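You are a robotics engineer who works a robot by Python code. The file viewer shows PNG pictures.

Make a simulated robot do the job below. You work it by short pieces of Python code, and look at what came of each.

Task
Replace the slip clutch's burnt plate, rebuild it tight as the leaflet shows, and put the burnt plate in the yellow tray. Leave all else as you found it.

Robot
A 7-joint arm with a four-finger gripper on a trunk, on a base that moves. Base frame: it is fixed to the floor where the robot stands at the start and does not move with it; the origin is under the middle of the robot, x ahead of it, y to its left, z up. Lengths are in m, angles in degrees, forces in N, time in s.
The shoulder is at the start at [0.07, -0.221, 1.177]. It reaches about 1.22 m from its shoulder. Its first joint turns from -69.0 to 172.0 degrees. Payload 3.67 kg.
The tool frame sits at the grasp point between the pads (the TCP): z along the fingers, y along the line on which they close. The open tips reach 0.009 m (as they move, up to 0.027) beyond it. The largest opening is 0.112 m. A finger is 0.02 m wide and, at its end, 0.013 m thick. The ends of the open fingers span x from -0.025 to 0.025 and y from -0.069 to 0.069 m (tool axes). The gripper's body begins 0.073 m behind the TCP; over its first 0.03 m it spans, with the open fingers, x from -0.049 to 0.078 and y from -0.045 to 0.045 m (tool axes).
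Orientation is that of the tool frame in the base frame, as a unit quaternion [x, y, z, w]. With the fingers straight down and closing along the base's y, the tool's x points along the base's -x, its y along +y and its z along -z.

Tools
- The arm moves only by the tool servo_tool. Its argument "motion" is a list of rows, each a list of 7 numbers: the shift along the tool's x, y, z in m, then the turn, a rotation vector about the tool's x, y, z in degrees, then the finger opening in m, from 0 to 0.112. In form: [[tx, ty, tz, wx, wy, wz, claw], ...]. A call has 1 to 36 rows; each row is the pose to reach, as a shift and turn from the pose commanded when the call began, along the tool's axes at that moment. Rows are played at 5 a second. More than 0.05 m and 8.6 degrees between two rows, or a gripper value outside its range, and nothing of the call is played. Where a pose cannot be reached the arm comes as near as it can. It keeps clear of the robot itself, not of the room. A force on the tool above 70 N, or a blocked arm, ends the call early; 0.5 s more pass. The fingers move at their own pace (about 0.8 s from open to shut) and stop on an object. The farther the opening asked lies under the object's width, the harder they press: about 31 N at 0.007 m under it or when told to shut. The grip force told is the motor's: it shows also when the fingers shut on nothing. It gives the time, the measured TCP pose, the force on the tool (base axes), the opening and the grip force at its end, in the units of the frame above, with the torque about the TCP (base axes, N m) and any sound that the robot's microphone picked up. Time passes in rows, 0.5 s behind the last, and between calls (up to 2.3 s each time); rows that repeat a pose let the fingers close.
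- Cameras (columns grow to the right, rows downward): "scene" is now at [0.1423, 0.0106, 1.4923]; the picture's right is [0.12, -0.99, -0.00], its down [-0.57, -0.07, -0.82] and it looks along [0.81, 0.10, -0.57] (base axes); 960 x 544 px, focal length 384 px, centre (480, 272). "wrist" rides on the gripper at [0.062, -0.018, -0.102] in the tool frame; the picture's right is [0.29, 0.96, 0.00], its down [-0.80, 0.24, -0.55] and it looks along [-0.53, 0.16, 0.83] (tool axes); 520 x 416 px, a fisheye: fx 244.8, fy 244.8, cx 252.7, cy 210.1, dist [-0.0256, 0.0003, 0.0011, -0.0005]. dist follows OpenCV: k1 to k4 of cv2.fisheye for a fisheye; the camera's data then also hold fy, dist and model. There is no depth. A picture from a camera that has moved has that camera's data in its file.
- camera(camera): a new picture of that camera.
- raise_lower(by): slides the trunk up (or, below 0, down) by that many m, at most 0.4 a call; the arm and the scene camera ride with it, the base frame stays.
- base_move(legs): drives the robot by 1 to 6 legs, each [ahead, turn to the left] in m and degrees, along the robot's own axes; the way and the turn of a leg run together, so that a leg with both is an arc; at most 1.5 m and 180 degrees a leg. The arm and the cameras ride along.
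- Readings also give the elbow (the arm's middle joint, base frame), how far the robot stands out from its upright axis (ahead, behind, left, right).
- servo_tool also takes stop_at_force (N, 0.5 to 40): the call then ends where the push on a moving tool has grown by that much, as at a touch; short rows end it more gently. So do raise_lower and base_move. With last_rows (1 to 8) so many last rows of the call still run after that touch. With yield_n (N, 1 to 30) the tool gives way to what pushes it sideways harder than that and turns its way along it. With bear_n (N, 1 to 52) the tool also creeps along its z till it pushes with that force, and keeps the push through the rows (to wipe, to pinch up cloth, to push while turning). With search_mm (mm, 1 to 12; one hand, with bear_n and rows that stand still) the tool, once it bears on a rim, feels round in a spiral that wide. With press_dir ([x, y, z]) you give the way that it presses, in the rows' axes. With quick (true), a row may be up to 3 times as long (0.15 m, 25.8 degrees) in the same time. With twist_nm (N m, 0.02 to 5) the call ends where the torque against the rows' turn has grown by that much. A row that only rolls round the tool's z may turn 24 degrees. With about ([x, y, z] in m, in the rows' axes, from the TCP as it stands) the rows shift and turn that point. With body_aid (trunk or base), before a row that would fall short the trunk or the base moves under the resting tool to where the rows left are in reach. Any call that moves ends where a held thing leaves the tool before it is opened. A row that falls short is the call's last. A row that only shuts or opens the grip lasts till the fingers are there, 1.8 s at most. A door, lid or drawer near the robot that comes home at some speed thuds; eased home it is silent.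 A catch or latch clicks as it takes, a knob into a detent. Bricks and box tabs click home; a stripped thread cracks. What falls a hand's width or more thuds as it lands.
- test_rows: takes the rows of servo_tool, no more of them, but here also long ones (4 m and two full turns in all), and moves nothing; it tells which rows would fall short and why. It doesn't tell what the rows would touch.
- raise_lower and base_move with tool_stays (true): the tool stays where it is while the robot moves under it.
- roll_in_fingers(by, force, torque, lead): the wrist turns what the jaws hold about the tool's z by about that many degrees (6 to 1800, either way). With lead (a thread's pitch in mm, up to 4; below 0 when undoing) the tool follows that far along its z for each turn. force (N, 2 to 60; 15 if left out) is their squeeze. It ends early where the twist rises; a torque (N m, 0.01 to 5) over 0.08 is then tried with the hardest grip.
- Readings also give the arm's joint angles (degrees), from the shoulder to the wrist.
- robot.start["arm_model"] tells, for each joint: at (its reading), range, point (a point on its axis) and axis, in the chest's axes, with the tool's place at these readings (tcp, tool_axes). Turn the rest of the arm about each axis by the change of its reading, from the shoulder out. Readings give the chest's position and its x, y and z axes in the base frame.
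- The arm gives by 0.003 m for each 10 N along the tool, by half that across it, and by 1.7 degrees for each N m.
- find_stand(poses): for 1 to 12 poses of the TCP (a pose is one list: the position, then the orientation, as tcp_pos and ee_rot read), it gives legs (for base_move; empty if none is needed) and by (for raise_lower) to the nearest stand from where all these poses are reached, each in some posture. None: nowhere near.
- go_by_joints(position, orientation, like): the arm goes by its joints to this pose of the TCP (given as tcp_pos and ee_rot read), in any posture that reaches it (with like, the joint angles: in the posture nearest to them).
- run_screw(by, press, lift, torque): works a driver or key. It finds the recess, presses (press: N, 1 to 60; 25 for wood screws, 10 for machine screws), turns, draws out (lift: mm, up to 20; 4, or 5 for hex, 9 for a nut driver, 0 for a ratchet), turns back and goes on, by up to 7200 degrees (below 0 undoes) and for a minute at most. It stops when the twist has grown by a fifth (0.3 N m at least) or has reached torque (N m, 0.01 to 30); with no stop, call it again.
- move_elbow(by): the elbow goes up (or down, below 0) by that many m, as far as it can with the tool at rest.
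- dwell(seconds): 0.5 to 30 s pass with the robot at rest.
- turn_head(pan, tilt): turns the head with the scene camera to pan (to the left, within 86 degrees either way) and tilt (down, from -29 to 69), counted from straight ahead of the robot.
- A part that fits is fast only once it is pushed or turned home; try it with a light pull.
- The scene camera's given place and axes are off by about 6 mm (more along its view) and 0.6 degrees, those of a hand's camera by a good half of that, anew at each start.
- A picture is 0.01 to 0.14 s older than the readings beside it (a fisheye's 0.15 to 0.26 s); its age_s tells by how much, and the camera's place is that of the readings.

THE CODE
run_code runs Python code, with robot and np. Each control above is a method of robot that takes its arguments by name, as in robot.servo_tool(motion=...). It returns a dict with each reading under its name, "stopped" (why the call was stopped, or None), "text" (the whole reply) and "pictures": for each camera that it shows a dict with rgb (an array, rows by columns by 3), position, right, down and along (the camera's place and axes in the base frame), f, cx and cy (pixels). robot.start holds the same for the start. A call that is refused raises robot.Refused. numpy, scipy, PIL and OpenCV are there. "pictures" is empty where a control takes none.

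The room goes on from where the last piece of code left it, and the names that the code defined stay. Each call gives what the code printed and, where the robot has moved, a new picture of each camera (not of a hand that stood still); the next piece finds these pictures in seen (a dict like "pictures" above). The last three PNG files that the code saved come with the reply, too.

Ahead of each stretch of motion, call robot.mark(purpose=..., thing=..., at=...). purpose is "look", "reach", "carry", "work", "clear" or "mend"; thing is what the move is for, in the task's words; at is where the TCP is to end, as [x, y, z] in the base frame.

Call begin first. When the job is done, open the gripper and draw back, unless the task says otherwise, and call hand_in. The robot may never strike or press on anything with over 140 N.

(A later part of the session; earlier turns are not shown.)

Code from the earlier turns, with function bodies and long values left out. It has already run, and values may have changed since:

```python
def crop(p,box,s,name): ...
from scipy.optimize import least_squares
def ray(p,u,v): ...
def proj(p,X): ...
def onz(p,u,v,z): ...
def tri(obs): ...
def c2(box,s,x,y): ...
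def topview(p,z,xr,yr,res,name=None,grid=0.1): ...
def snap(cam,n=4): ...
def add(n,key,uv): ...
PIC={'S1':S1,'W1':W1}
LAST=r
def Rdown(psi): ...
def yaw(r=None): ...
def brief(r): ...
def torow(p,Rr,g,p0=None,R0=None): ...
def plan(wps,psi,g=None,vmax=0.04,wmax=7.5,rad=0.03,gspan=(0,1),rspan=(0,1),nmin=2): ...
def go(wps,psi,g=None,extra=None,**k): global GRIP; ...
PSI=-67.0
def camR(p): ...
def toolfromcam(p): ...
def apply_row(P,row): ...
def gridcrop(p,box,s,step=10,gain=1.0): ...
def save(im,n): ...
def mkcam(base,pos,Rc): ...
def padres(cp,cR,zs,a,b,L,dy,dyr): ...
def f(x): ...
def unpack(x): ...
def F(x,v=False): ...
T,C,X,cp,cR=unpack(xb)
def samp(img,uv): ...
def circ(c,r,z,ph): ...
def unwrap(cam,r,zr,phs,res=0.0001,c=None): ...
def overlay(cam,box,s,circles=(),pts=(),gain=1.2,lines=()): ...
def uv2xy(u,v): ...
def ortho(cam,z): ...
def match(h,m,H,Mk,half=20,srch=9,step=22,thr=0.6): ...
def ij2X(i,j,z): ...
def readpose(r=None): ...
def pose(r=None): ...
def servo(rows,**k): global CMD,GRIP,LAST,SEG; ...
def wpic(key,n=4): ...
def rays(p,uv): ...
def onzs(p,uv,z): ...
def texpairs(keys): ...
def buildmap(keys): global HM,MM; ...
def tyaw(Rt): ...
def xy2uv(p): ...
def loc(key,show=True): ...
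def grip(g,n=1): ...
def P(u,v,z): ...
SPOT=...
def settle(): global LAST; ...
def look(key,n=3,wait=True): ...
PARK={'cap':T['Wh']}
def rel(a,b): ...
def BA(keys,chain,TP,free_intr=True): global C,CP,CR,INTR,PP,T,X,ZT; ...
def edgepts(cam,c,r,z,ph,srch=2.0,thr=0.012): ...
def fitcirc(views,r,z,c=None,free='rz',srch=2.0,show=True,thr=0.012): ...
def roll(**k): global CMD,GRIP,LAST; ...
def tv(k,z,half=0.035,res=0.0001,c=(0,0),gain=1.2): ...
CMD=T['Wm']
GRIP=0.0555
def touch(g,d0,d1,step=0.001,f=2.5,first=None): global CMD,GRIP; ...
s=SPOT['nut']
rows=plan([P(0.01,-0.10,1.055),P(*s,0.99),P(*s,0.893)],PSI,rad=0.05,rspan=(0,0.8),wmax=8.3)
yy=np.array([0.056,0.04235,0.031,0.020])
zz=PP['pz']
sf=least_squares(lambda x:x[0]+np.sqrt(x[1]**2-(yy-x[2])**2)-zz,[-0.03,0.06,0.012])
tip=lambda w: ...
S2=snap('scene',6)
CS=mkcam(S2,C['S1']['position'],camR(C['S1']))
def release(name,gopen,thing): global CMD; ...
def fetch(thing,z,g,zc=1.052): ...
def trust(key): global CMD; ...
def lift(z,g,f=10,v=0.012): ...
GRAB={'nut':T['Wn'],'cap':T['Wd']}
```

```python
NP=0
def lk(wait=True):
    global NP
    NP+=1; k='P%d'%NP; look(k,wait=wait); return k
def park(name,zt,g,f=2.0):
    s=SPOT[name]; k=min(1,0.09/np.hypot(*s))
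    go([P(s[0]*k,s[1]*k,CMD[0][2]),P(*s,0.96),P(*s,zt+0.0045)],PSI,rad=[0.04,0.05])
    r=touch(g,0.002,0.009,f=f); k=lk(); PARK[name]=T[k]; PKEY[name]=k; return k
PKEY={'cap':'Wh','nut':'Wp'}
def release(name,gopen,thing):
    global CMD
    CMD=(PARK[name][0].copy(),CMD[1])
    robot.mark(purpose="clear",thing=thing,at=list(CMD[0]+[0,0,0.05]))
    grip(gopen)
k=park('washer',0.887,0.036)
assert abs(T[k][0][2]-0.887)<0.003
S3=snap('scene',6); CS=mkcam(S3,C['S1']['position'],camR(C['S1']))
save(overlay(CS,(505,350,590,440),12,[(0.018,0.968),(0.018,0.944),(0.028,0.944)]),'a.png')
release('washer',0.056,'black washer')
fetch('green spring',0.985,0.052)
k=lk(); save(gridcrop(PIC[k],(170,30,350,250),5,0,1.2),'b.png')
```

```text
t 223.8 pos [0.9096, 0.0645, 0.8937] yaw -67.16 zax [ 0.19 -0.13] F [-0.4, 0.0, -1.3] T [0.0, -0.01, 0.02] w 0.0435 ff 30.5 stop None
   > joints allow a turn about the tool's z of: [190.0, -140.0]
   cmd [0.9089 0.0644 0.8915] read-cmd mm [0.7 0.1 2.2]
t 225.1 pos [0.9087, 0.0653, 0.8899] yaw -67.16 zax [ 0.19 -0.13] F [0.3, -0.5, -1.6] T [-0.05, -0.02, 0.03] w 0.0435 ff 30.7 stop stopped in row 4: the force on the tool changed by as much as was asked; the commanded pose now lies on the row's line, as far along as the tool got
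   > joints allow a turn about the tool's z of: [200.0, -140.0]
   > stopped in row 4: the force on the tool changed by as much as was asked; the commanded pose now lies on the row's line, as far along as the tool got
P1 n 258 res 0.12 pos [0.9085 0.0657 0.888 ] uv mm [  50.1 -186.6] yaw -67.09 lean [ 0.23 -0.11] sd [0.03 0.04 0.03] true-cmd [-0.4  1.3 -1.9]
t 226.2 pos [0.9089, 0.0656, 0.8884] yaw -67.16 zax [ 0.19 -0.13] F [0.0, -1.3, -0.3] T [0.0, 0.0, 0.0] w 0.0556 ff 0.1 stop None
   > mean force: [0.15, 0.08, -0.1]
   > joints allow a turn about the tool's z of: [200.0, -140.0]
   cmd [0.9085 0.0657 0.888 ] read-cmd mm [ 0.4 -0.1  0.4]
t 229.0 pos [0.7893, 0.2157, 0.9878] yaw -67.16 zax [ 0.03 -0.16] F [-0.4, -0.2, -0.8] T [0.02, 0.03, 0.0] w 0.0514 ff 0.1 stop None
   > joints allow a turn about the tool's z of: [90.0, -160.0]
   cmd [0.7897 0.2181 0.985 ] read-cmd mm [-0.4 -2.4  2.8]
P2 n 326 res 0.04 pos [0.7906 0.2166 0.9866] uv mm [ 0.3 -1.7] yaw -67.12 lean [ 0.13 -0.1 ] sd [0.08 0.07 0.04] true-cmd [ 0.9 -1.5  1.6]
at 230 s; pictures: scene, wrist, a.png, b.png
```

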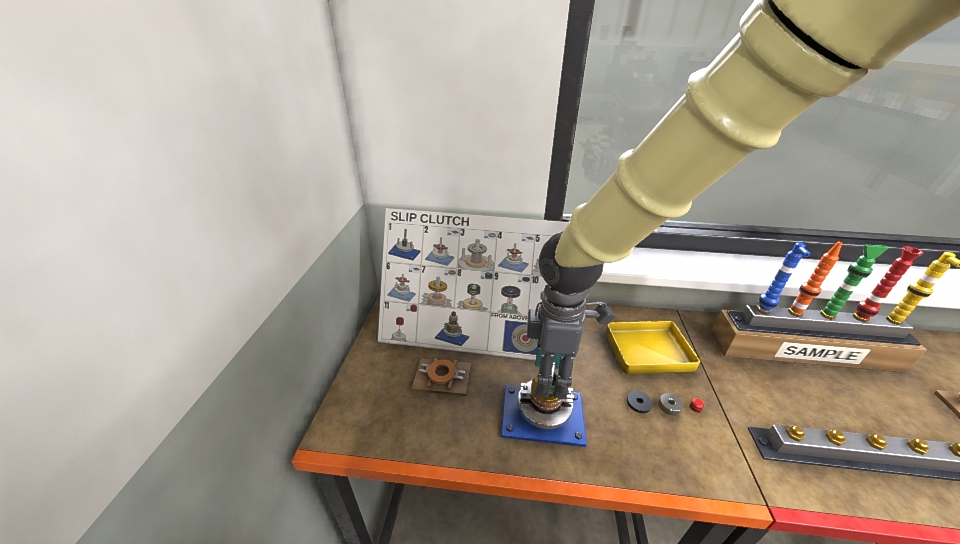

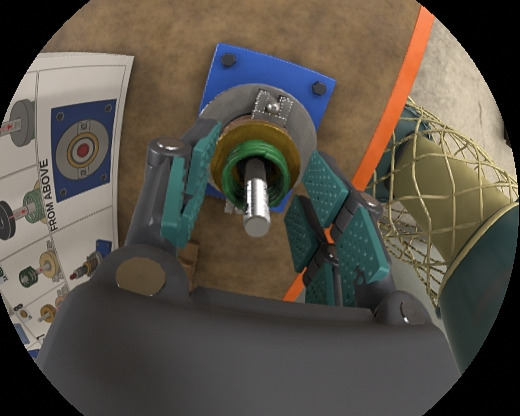

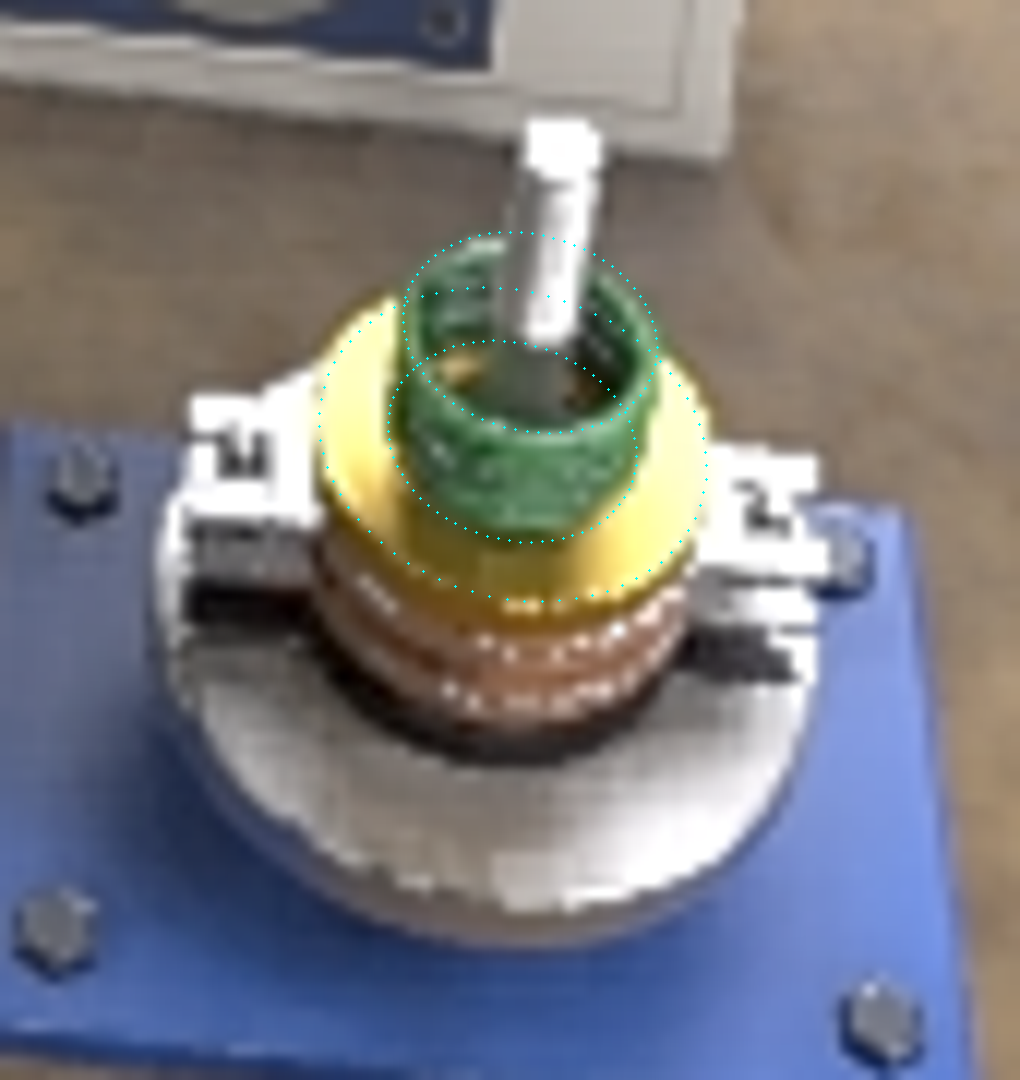

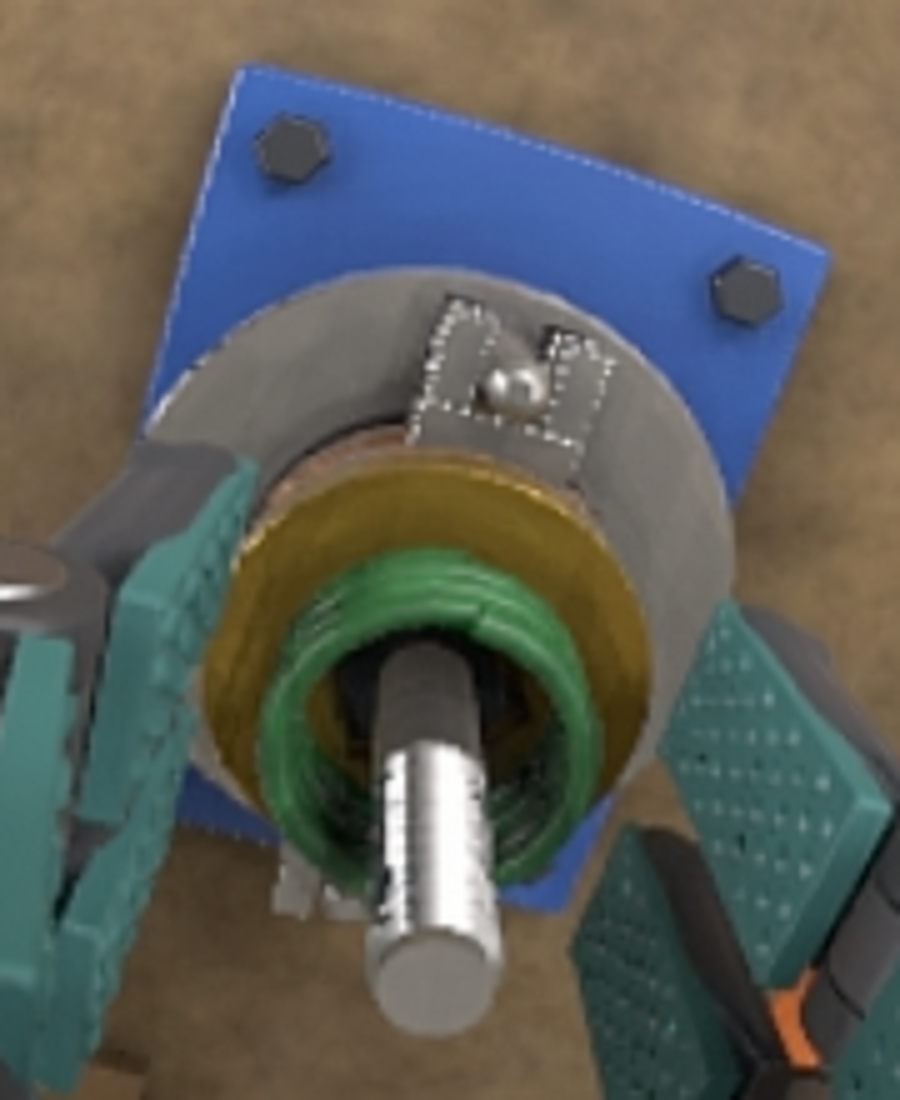

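```python
c=C['P2']
fitcirc([(c,[(50,150),(-150,-50)])],0.018,0.966,free='xyr')
fitcirc([(c,[(-40,40)])],0.018,0.945,free='z')
fitcirc([(c,[(-70,110)]),(C['Wq'],[(-70,90)]),(C['Wa'],[(-100,100)])],0.0285,0.944,free='rz')
save(np.hstack([tv('P2',0.967),tv('P2',0.944)]),'a.png')
trust('P2')
go([P(0,0,0.978)],PSI,0.046,vmax=0.005)
grip(0.027)
k=lk(); GRAB['spring']=T[k]
robot.mark(purpose="carry",thing="green spring",at=list(P(*SPOT['spring'],0.892)))
lift(1.054,0.027,v=0.015)
k=lk(); save(gridcrop(PIC[k],(170,30,350,250),5,0,1.2),'b.png')
```

```text
uv mm [-0.37  0.48] r 18.49 z 0.9660 n 42 med 0.30
uv mm [0. 0.] r 18.00 z 0.9429 n 22 med 0.22
uv mm [0. 0.] r 28.45 z 0.9457 n 168 med 0.29
t 230.6 pos [0.789, 0.2176, 0.9772] yaw -66.74 zax [-0.03  0.16] F [0.5, -0.4, 0.7] T [-0.04, -0.04, -0.01] w 0.0456 ff 0.1 stop None
   > joints allow a turn about the tool's z of: [90.0, -160.0]
   cmd [0.7897 0.2181 0.978 ] read-cmd mm [-0.7 -0.5 -0.8]
t 231.1 pos [0.7892, 0.2171, 0.9772] yaw -66.59 zax [-0.03  0.16] F [-0.5, 0.0, 0.1] T [-0.02, 0.01, 0.01] w 0.0364 ff 26.7 stop None
   > mean force: [-0.01, -0.08, 0.37]
   > joints allow a turn about the tool's z of: [90.0, -160.0]
   cmd [0.7897 0.2181 0.978 ] read-cmd mm [-0.5 -1.  -0.8]
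P3 n 304 res 0.04 pos [0.7889 0.2188 0.9771] uv mm [-0.5  1. ] yaw -66.77 lean [-0.03  0.23] sd [0.08 0.07 0.04] true-cmd [-0.8  0.7 -0.9]
t 235.4 pos [0.7875, 0.2192, 1.0551] yaw -66.59 zax [-0.03  0.16] F [1.2, -0.1, 0.3] T [-0.02, 0.01, 0.02] w 0.0364 ff 26.3 stop None
   > joints allow a turn about the tool's z of: [100.0, -160.0]
   cmd [0.7897 0.2181 1.054 ] read-cmd mm [-2.2  1.1  1.1]
P4 n 470 res 0.03 pos [0.7882 0.2186 1.0545] uv mm [-1.2  1.1] yaw -66.77 lean [-0.03  0.23] sd [0.11 0.1  0.05] true-cmd [-1.5  0.5  0.5]
at 236 s; pictures: scene, wrist, a.png, b.png
```

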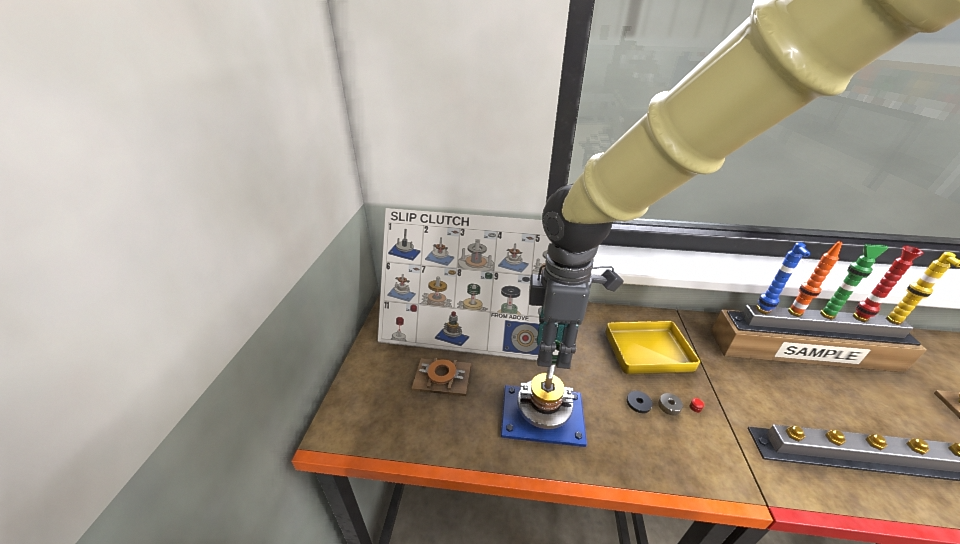

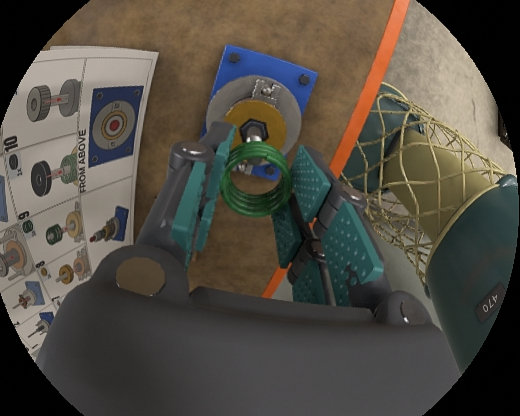

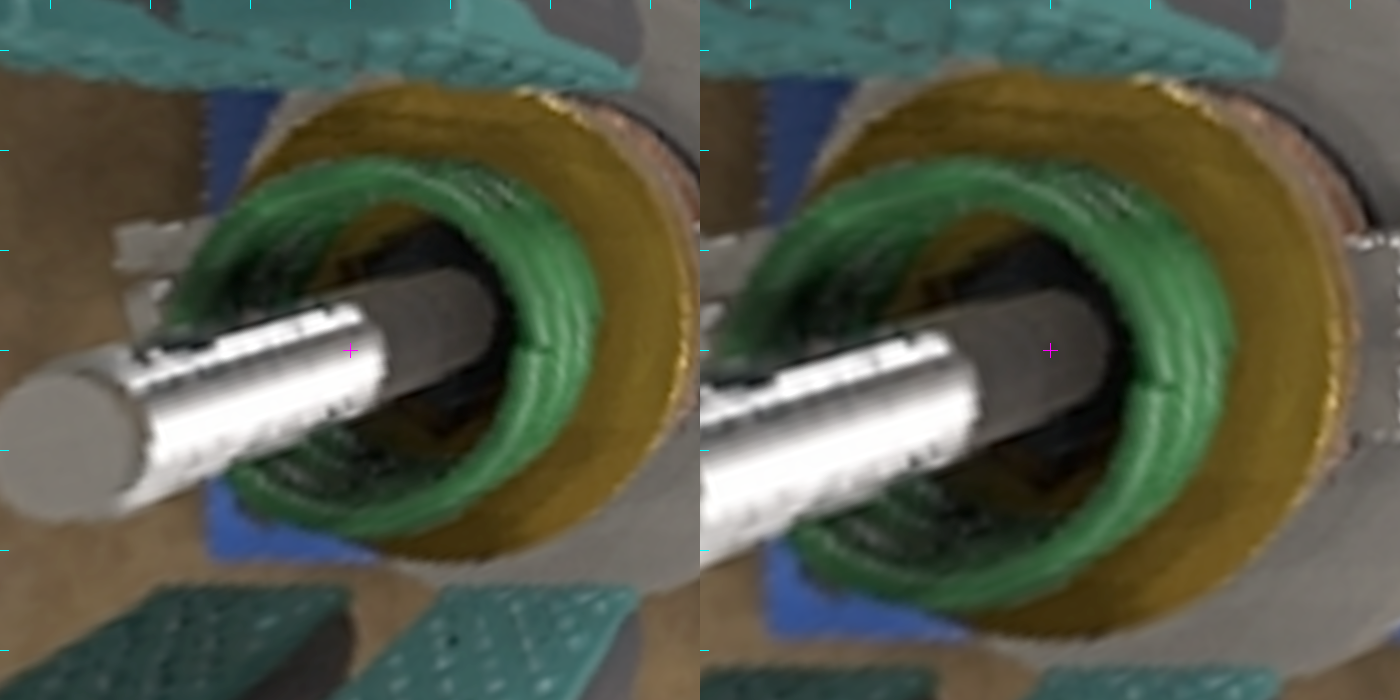

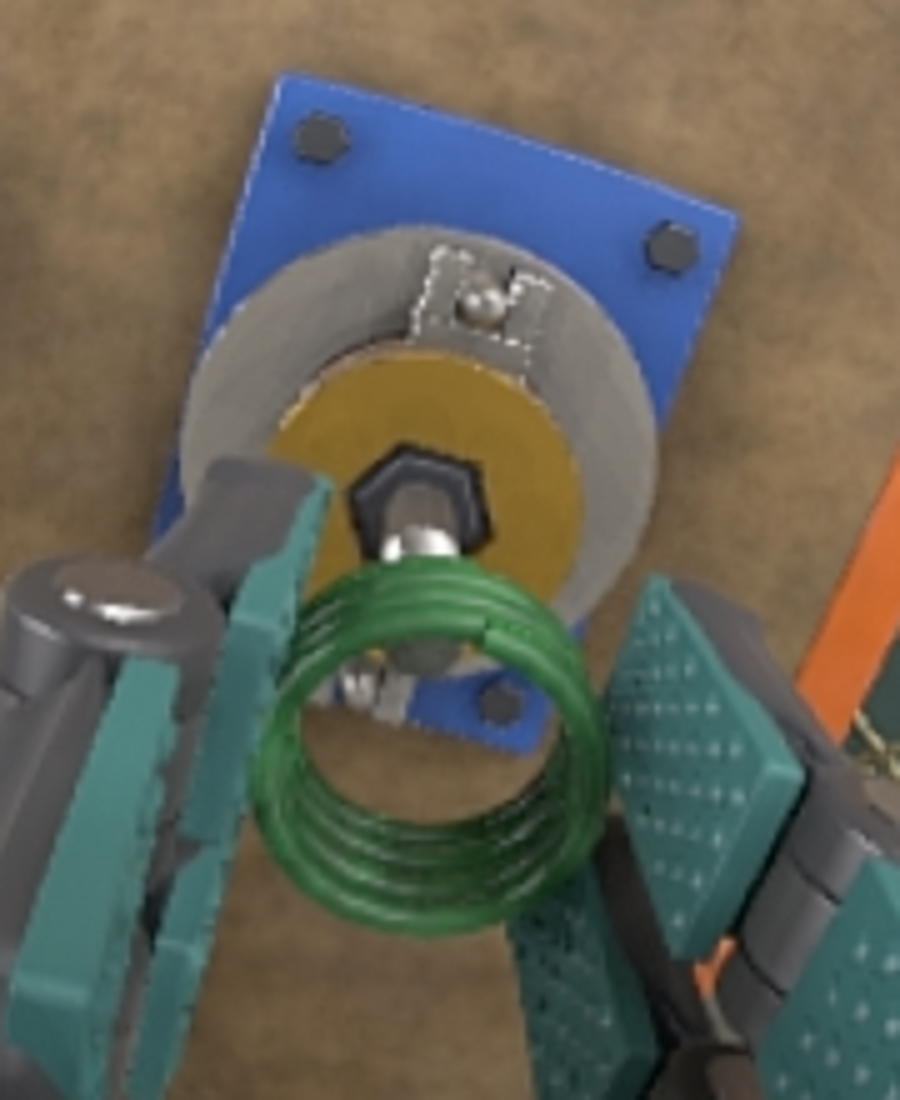

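```python
k=park('spring',0.8896,0.027,f=2.5)
assert abs(T[k][0][2]-0.8896)<0.003
S4=snap('scene',6); CS=mkcam(S4,C['S1']['position'],camR(C['S1']))
save(np.hstack([unwrap(CS,0.0285,(0.895,0.955),np.linspace(120,270,600)),unwrap(C['Wl'],0.0285,(0.895,0.955),np.linspace(0,150,600))]),'a.png')
release('spring',0.048,'green spring')
fetch('brass pressure plate',0.973,0.069)
k=lk(); save(gridcrop(PIC[k],(170,30,350,270),5,0,1.2),'b.png')
```

```text
t 238.0 pos [0.8846, 0.1142, 0.8913] yaw -66.59 zax [-0.03  0.16] F [-0.2, 0.3, -0.5] T [0.0, 0.03, 0.01] w 0.0364 ff 27.2 stop None
   > joints allow a turn about the tool's z of: [170.0, -140.0]
   cmd [0.8875 0.115  0.8941] read-cmd mm [-2.9 -0.8 -2.8]
t 238.9 pos [0.8857, 0.1148, 0.8918] yaw -66.59 zax [-0.03  0.16] F [0.3, 0.8, 1.3] T [0.02, 0.0, -0.01] w 0.0364 ff 26.3 stop stopped in row 2: the force on the tool changed by as much as was asked; the commanded pose now lies on the row's line, as far along as the tool got
   > joints allow a turn about the tool's z of: [170.0, -140.0]
   > stopped in row 2: the force on the tool changed by as much as was asked; the commanded pose now lies on the row's line, as far along as the tool got
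P5 n 256 res 0.10 pos [0.8852 0.1151 0.8904] uv mm [  47.9 -132.1] yaw -66.76 lean [0.01 0.2 ] sd [0.03 0.04 0.03] true-cmd [-2.3  0.  -1.4]
t 240.1 pos [0.886, 0.1146, 0.8915] yaw -66.59 zax [-0.07  0.32] F [0.2, 0.0, 0.4] T [-0.02, 0.03, 0.03] w 0.0479 ff 0.0 stop None
   > mean force: [-0.08, -0.39, 0.47]
   > joints allow a turn about the tool's z of: [170.0, -140.0]
   cmd [0.8852 0.1151 0.8904] read-cmd mm [ 0.8 -0.5  1.1]
t 242.6 pos [0.7901, 0.2194, 0.9753] yaw -66.74 zax [-0.13  0.22] F [0.4, -0.7, 0.3] T [0.02, 0.0, -0.02] w 0.0689 ff 0.0 stop None
   > joints allow a turn about the tool's z of: [90.0, -160.0]
   cmd [0.7897 0.2181 0.973 ] read-cmd mm [0.4 1.3 2.3]
P6 n 284 res 0.04 pos [0.7903 0.2202 0.975 ] uv mm [1.4 1.7] yaw -66.77 lean [-0.06  0.23] sd [0.08 0.07 0.04] true-cmd [0.6 2.1 2. ]
at 243 s; pictures: scene, wrist, a.png, b.png
```

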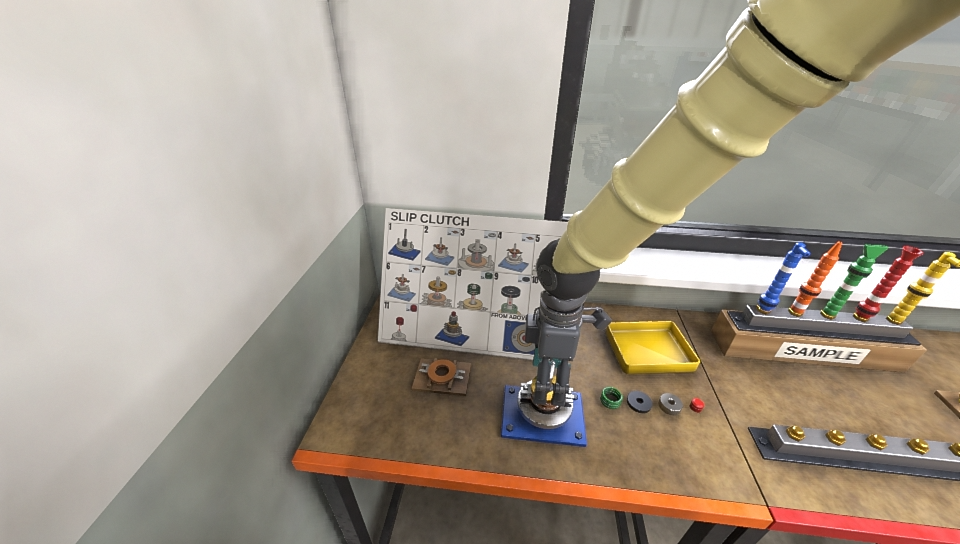

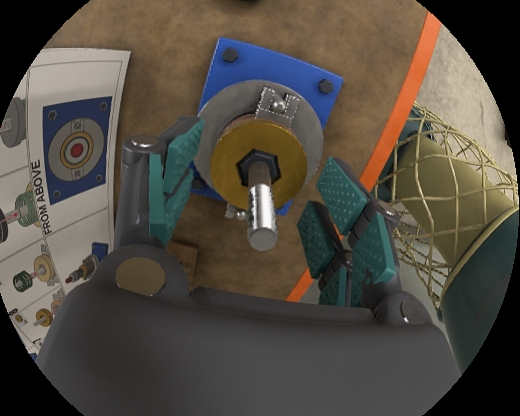

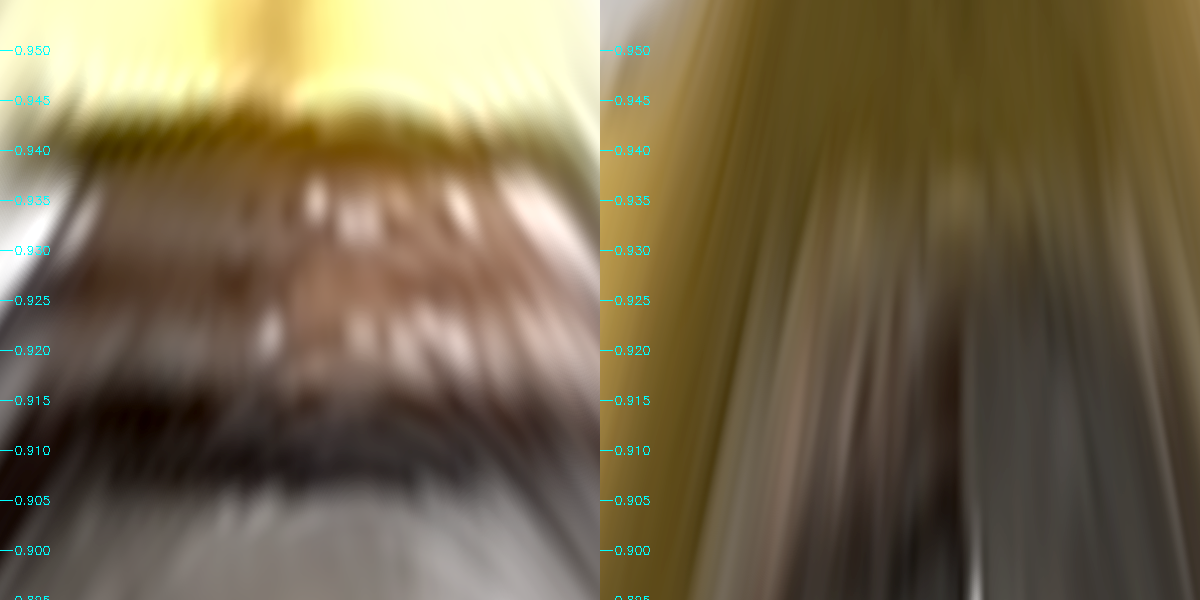

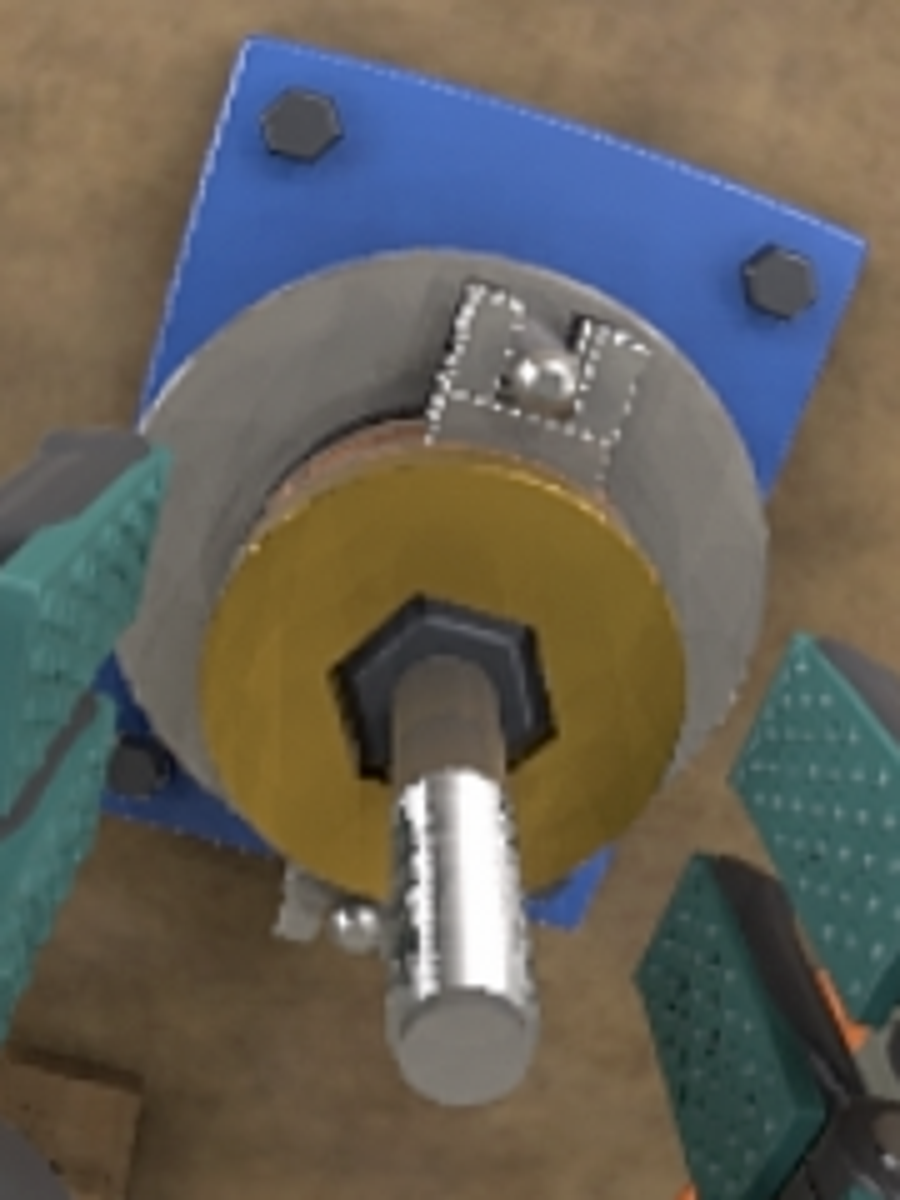

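```python
c=C['P6']
fitcirc([(c,[(-130,-50),(50,150)])],0.0283,0.945,free='xyrz')
fitcirc([(c,[(-130,150)])],0.0283,0.945,free='rz')
fitcirc([(c,[(-130,-45),(45,150)]),(C['Wl'],[(40,90),(190,240)]),(C['Wa'],[(-130,-60),(60,110)])],0.0283,0.945,free='xyrz')
print('fly'); fitcirc([(c,[(-60,110)]),(C['Wl'],[(60,210)]),(C['Wa'],[(-120,120)]),(C['Wb'],[(-100,100)])],0.050,0.902,free='xyrz')
save(np.hstack([tv('P6',0.945,0.052,0.00015),tv('Wl',0.936,0.052,0.00015)]),'a.png')
save(np.hstack([tv(k,0.936,0.018,0.0001,c=(0,-0.038)) for k in('P6','P4','Wa','W1')]),'b.png')
```

```text
uv mm [ 14.93 -40.23] r 8.49 z 1.0372 n 58 med 0.21
uv mm [0. 0.] r 28.83 z 0.9445 n 87 med 0.30
uv mm [-0.01  0.58] r 28.88 z 0.9440 n 124 med 0.25
fly
uv mm [-0.05  0.69] r 50.64 z 0.9004 n 244 med 0.19
at 243 s; pictures: a.png, b.png
```

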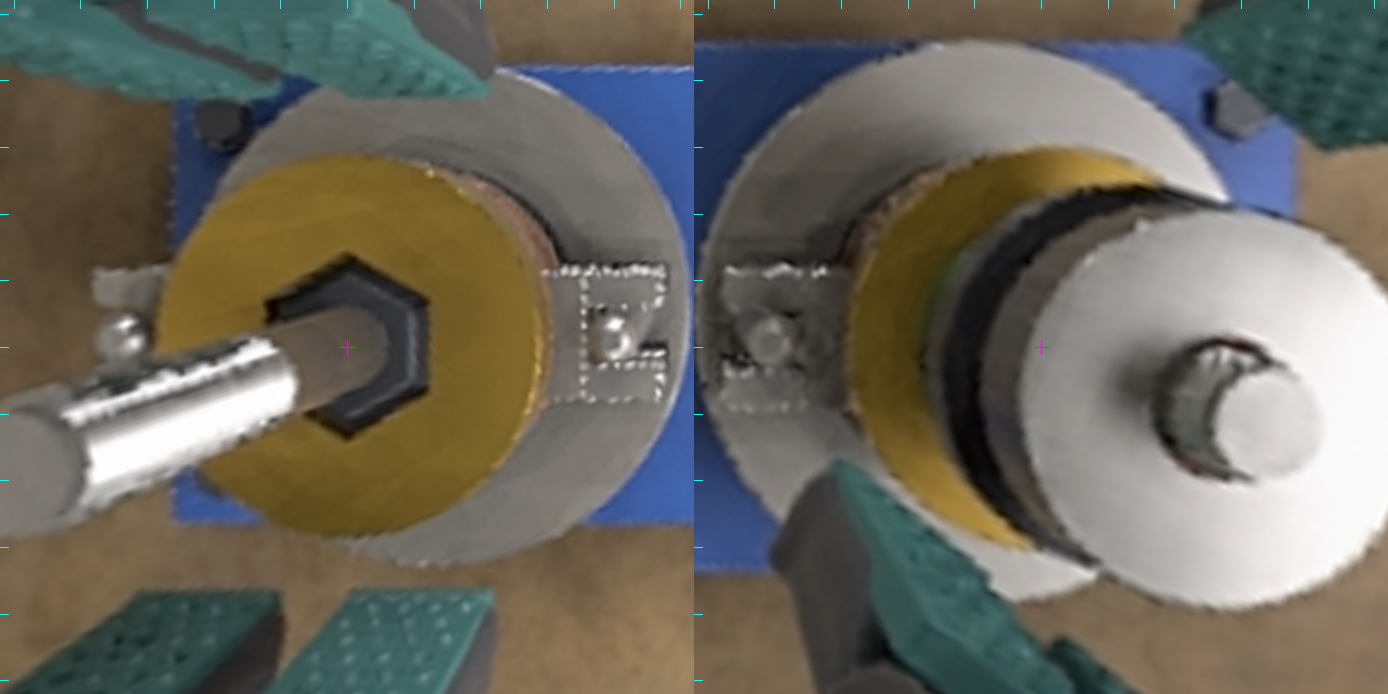

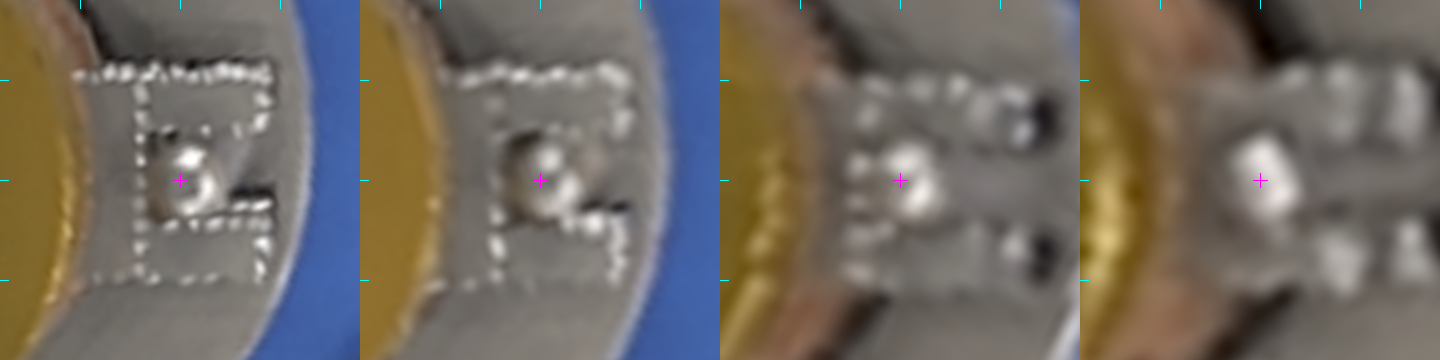

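```python
fitcirc([(C['Wa'],[(-180,-150),(-30,180)]),(C['W1'],[(-180,180)]),(C['S1'],[(-180,180)])],0.028,0.881,c=X['spare'][:2],free='xyrz')
fitcirc([(C['Wa'],[(-180,180)]),(C['W1'],[(-180,180)]),(C['S1'],[(-180,180)])],0.014,0.881,c=X['spare'][:2],free='xyrz')
trust('P6')
go([P(0,0.0003,0.965)],PSI,0.066,vmax=0.004)
k=lk()
```

```text
uv mm [ 65.77 205.62] r 29.02 z 0.8810 n 316 med 0.10
uv mm [ 65.65 205.67] r 14.11 z 0.8812 n 360 med 0.20
t 244.4 pos [0.7899, 0.2164, 0.9662] yaw -66.74 zax [-0.07  0.32] F [-0.6, 0.2, -0.1] T [0.0, 0.01, 0.0] w 0.066 ff 0.0 stop None
   > joints allow a turn about the tool's z of: [90.0, -160.0]
   cmd [0.7896 0.2184 0.965 ] read-cmd mm [ 0.3 -2.   1.2]
P7 n 235 res 0.05 pos [0.7897 0.2174 0.9648] uv mm [-0.3 -0.6] yaw -66.77 lean [-0.08  0.23] sd [0.08 0.07 0.04] true-cmd [ 0.1 -1.  -0.2]
at 245 s; pictures: scene, wrist
```

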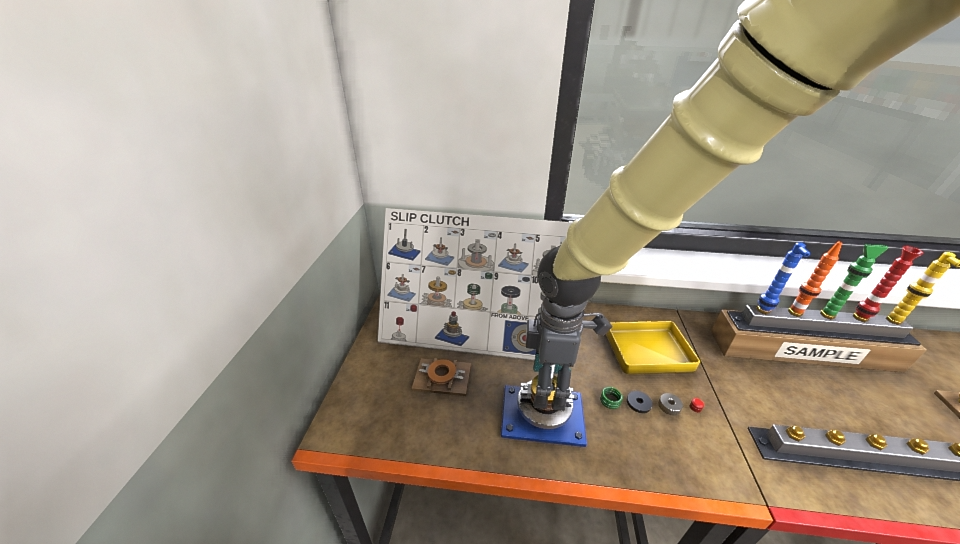

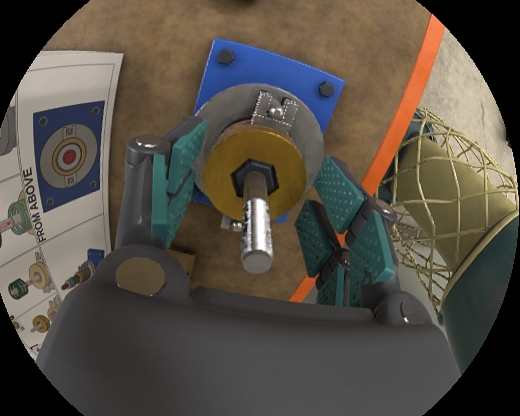

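```python
grip(0.047)
k=lk(); GRAB['gold']=T[k]; GK={'gold':k}
robot.mark(purpose="carry",thing="brass pressure plate",at=list(P(*SPOT['gold'],0.886)))
lift(1.046,0.047,v=0.015)
k=lk(); save(gridcrop(PIC[k],(170,30,350,270),5,0,1.2),'b.png')
save(gridcrop(snap('scene'),(505,330,595,440),10,0,1.0),'a.png')
```

```text
t 245.5 pos [0.7896, 0.216, 0.965] yaw -67.16 zax [ 0. -0.] F [-0.7, 0.3, 0.5] T [-0.06, 0.0, 0.0] w 0.0568 ff 26.9 stop None
   > mean force: [-0.06, -0.2, 0.21]
   > joints allow a turn about the tool's z of: [90.0, -160.0]
   cmd [0.7896 0.2184 0.965 ] read-cmd mm [ 0.  -2.4  0. ]
P8 n 235 res 0.04 pos [0.7899 0.2174 0.9646] uv mm [-0.1 -0.8] yaw -67.11 lean [ 0.06 -0.08] sd [0.08 0.07 0.04] true-cmd [ 0.3 -1.  -0.4]
t 249.9 pos [0.7896, 0.2174, 1.0462] yaw -67.16 zax [ 0. -0.] F [0.3, 0.2, -1.9] T [-0.01, 0.0, 0.01] w 0.0568 ff 26.8 stop None
   > joints allow a turn about the tool's z of: [100.0, -160.0]
   cmd [0.7896 0.2184 1.046 ] read-cmd mm [ 0.  -1.   0.2]
P9 n 436 res 0.03 pos [0.7896 0.217  1.0468] uv mm [-0.5 -0.9] yaw -67.12 lean [ 0.05 -0.04] sd [0.11 0.1  0.05] true-cmd [ 0.  -1.3  0.8]
at 250 s; pictures: scene, wrist, b.png, a.png
```

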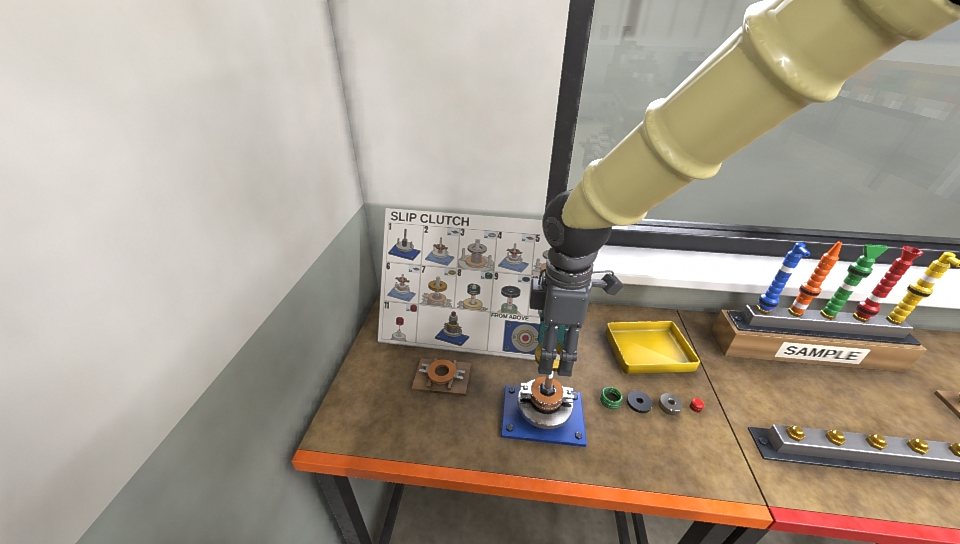

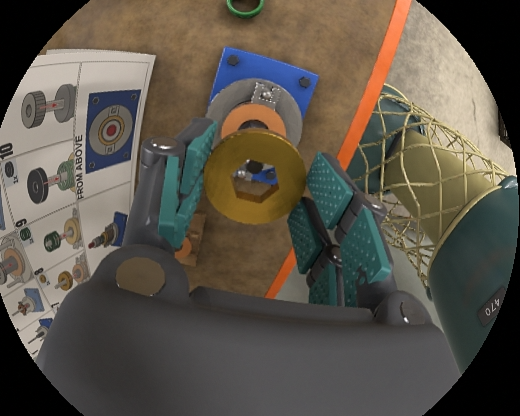

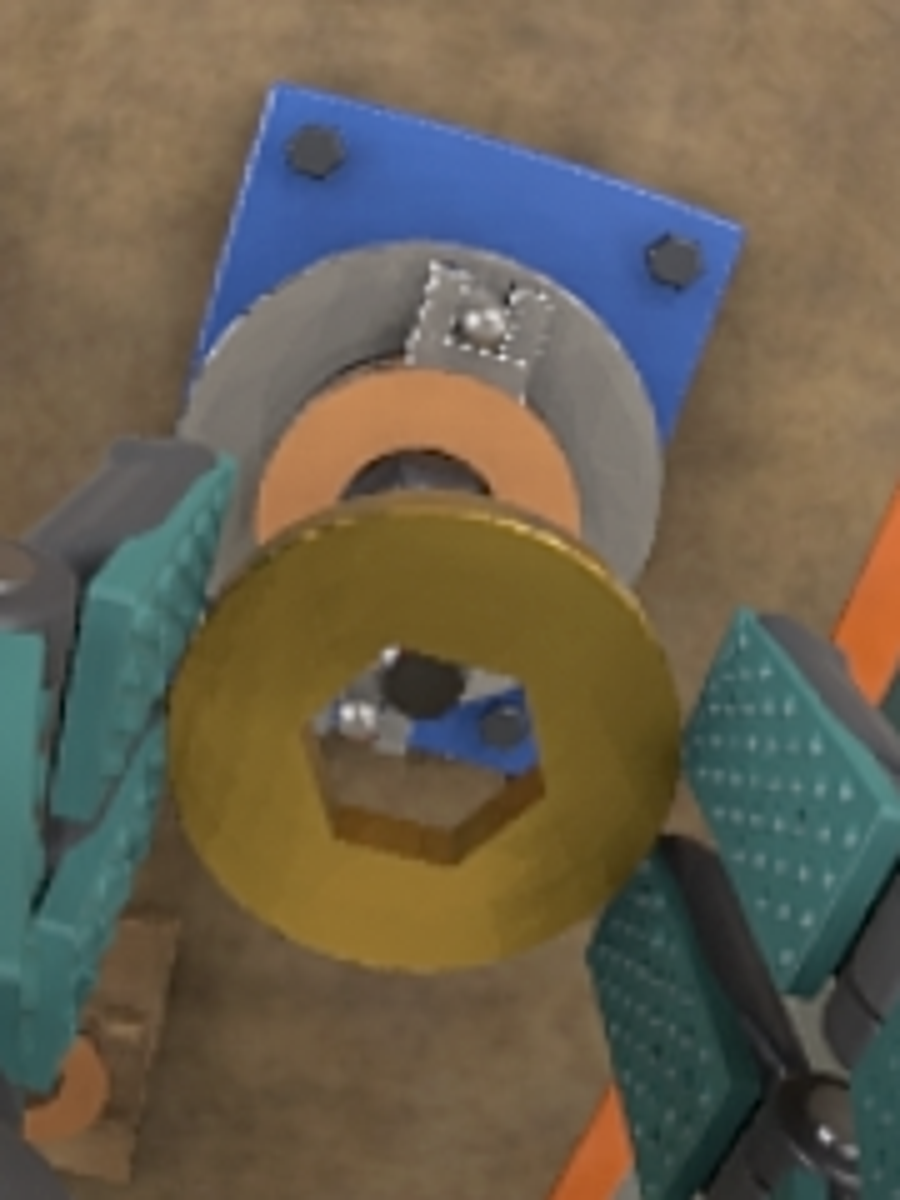

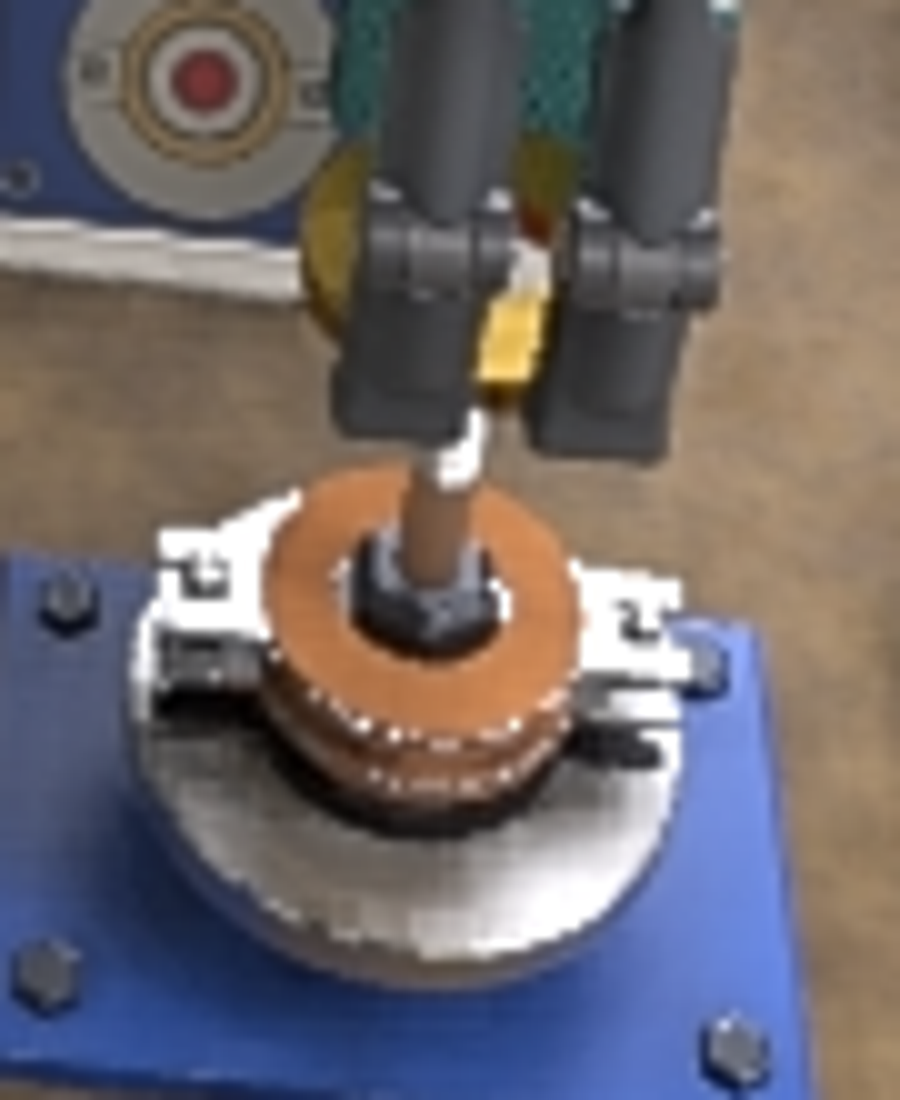

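```python
c=C['P9']; zt=0.9445+T['P9'][0][2]-T['P8'][0][2]
v=fitcirc([(c,[(-180,-120),(-60,60),(120,180)])],0.029,zt,c=T['P9'][0][:2],free='xyz')
A=onz(c,*c2((170,30),5,457,866),zt); o,d=ray(c,*c2((170,30),5,447,830)); s_=((A[:2]-o[:2])@d[:2])/(d[:2]@d[:2]); print('thick',zt-(o+s_*d)[2],zt)
k=park('gold',0.886,0.047,f=2.5)
assert abs(T[k][0][2]-0.886)<0.003
save(gridcrop(PIC[k],(170,70,350,270),5,0,1.2),'a.png')
release('gold',0.067,'brass pressure plate')
fetch('top friction plate',0.966,0.068,zc=1.045)
k=lk(); save(gridcrop(PIC[k],(170,30,350,290),5,0,1.2),'b.png')
```

```text
uv mm [-0.07  0.22] r 29.00 z 1.0266 n 55 med 0.16
thick 0.008346656279073494 1.026684171058449
t 253.5 pos [0.8524, -0.0729, 0.8914] yaw -67.16 zax [ 0. -0.] F [1.3, -1.2, -1.4] T [-0.02, -0.03, 0.02] w 0.0568 ff 27.3 stop None
   > joints allow a turn about the tool's z of: [280.0, -130.0]
   cmd [ 0.8546 -0.0693  0.8905] read-cmd mm [-2.2 -3.6  0.9]
t 254.8 pos [0.8553, -0.0717, 0.8895] yaw -67.16 zax [ 0. -0.] F [-0.1, 0.1, -1.6] T [0.02, 0.05, -0.03] w 0.0568 ff 26.9 stop stopped in row 4: the force on the tool changed by as much as was asked; the commanded pose now lies on the row's line, as far along as the tool got
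   > joints allow a turn about the tool's z of: [280.0, -130.0]
   > stopped in row 4: the force on the tool changed by as much as was asked; the commanded pose now lies on the row's line, as far along as the tool got
P10 n 129 res 0.11 pos [ 0.8543 -0.0723  0.887 ] uv mm [ -53.5 -292.6] yaw -67.09 lean [ 0.1  -0.06] sd [0.11 0.08 0.11] true-cmd [-0.4 -3.  -2.5]
t 255.9 pos [0.8551, -0.0712, 0.8892] yaw -67.16 zax [ 0. -0.] F [1.4, -1.2, 0.5] T [0.02, 0.0, 0.01] w 0.0668 ff 0.0 stop None
   > mean force: [-0.07, 0.09, -0.43]
   > joints allow a turn about the tool's z of: [280.0, -130.0]
   cmd [ 0.8543 -0.0723  0.887 ] read-cmd mm [0.8 1.1 2.2]
t 259.4 pos [0.7901, 0.2182, 0.968] yaw -67.16 zax [-0.29 -0.22] F [0.1, 1.1, -0.7] T [-0.03, 0.01, -0.01] w 0.0679 ff 0.1 stop None
   > joints allow a turn about the tool's z of: [90.0, -160.0]
   cmd [0.7897 0.2181 0.966 ] read-cmd mm [0.4 0.1 2. ]
P11 n 237 res 0.04 pos [0.7902 0.2194 0.9664] uv mm [0.9 1. ] yaw -67.14 lean [-0.24 -0.14] sd [0.08 0.07 0.04] true-cmd [0.5 1.3 0.4]
at 260 s; pictures: scene, wrist, a.png, b.png
```

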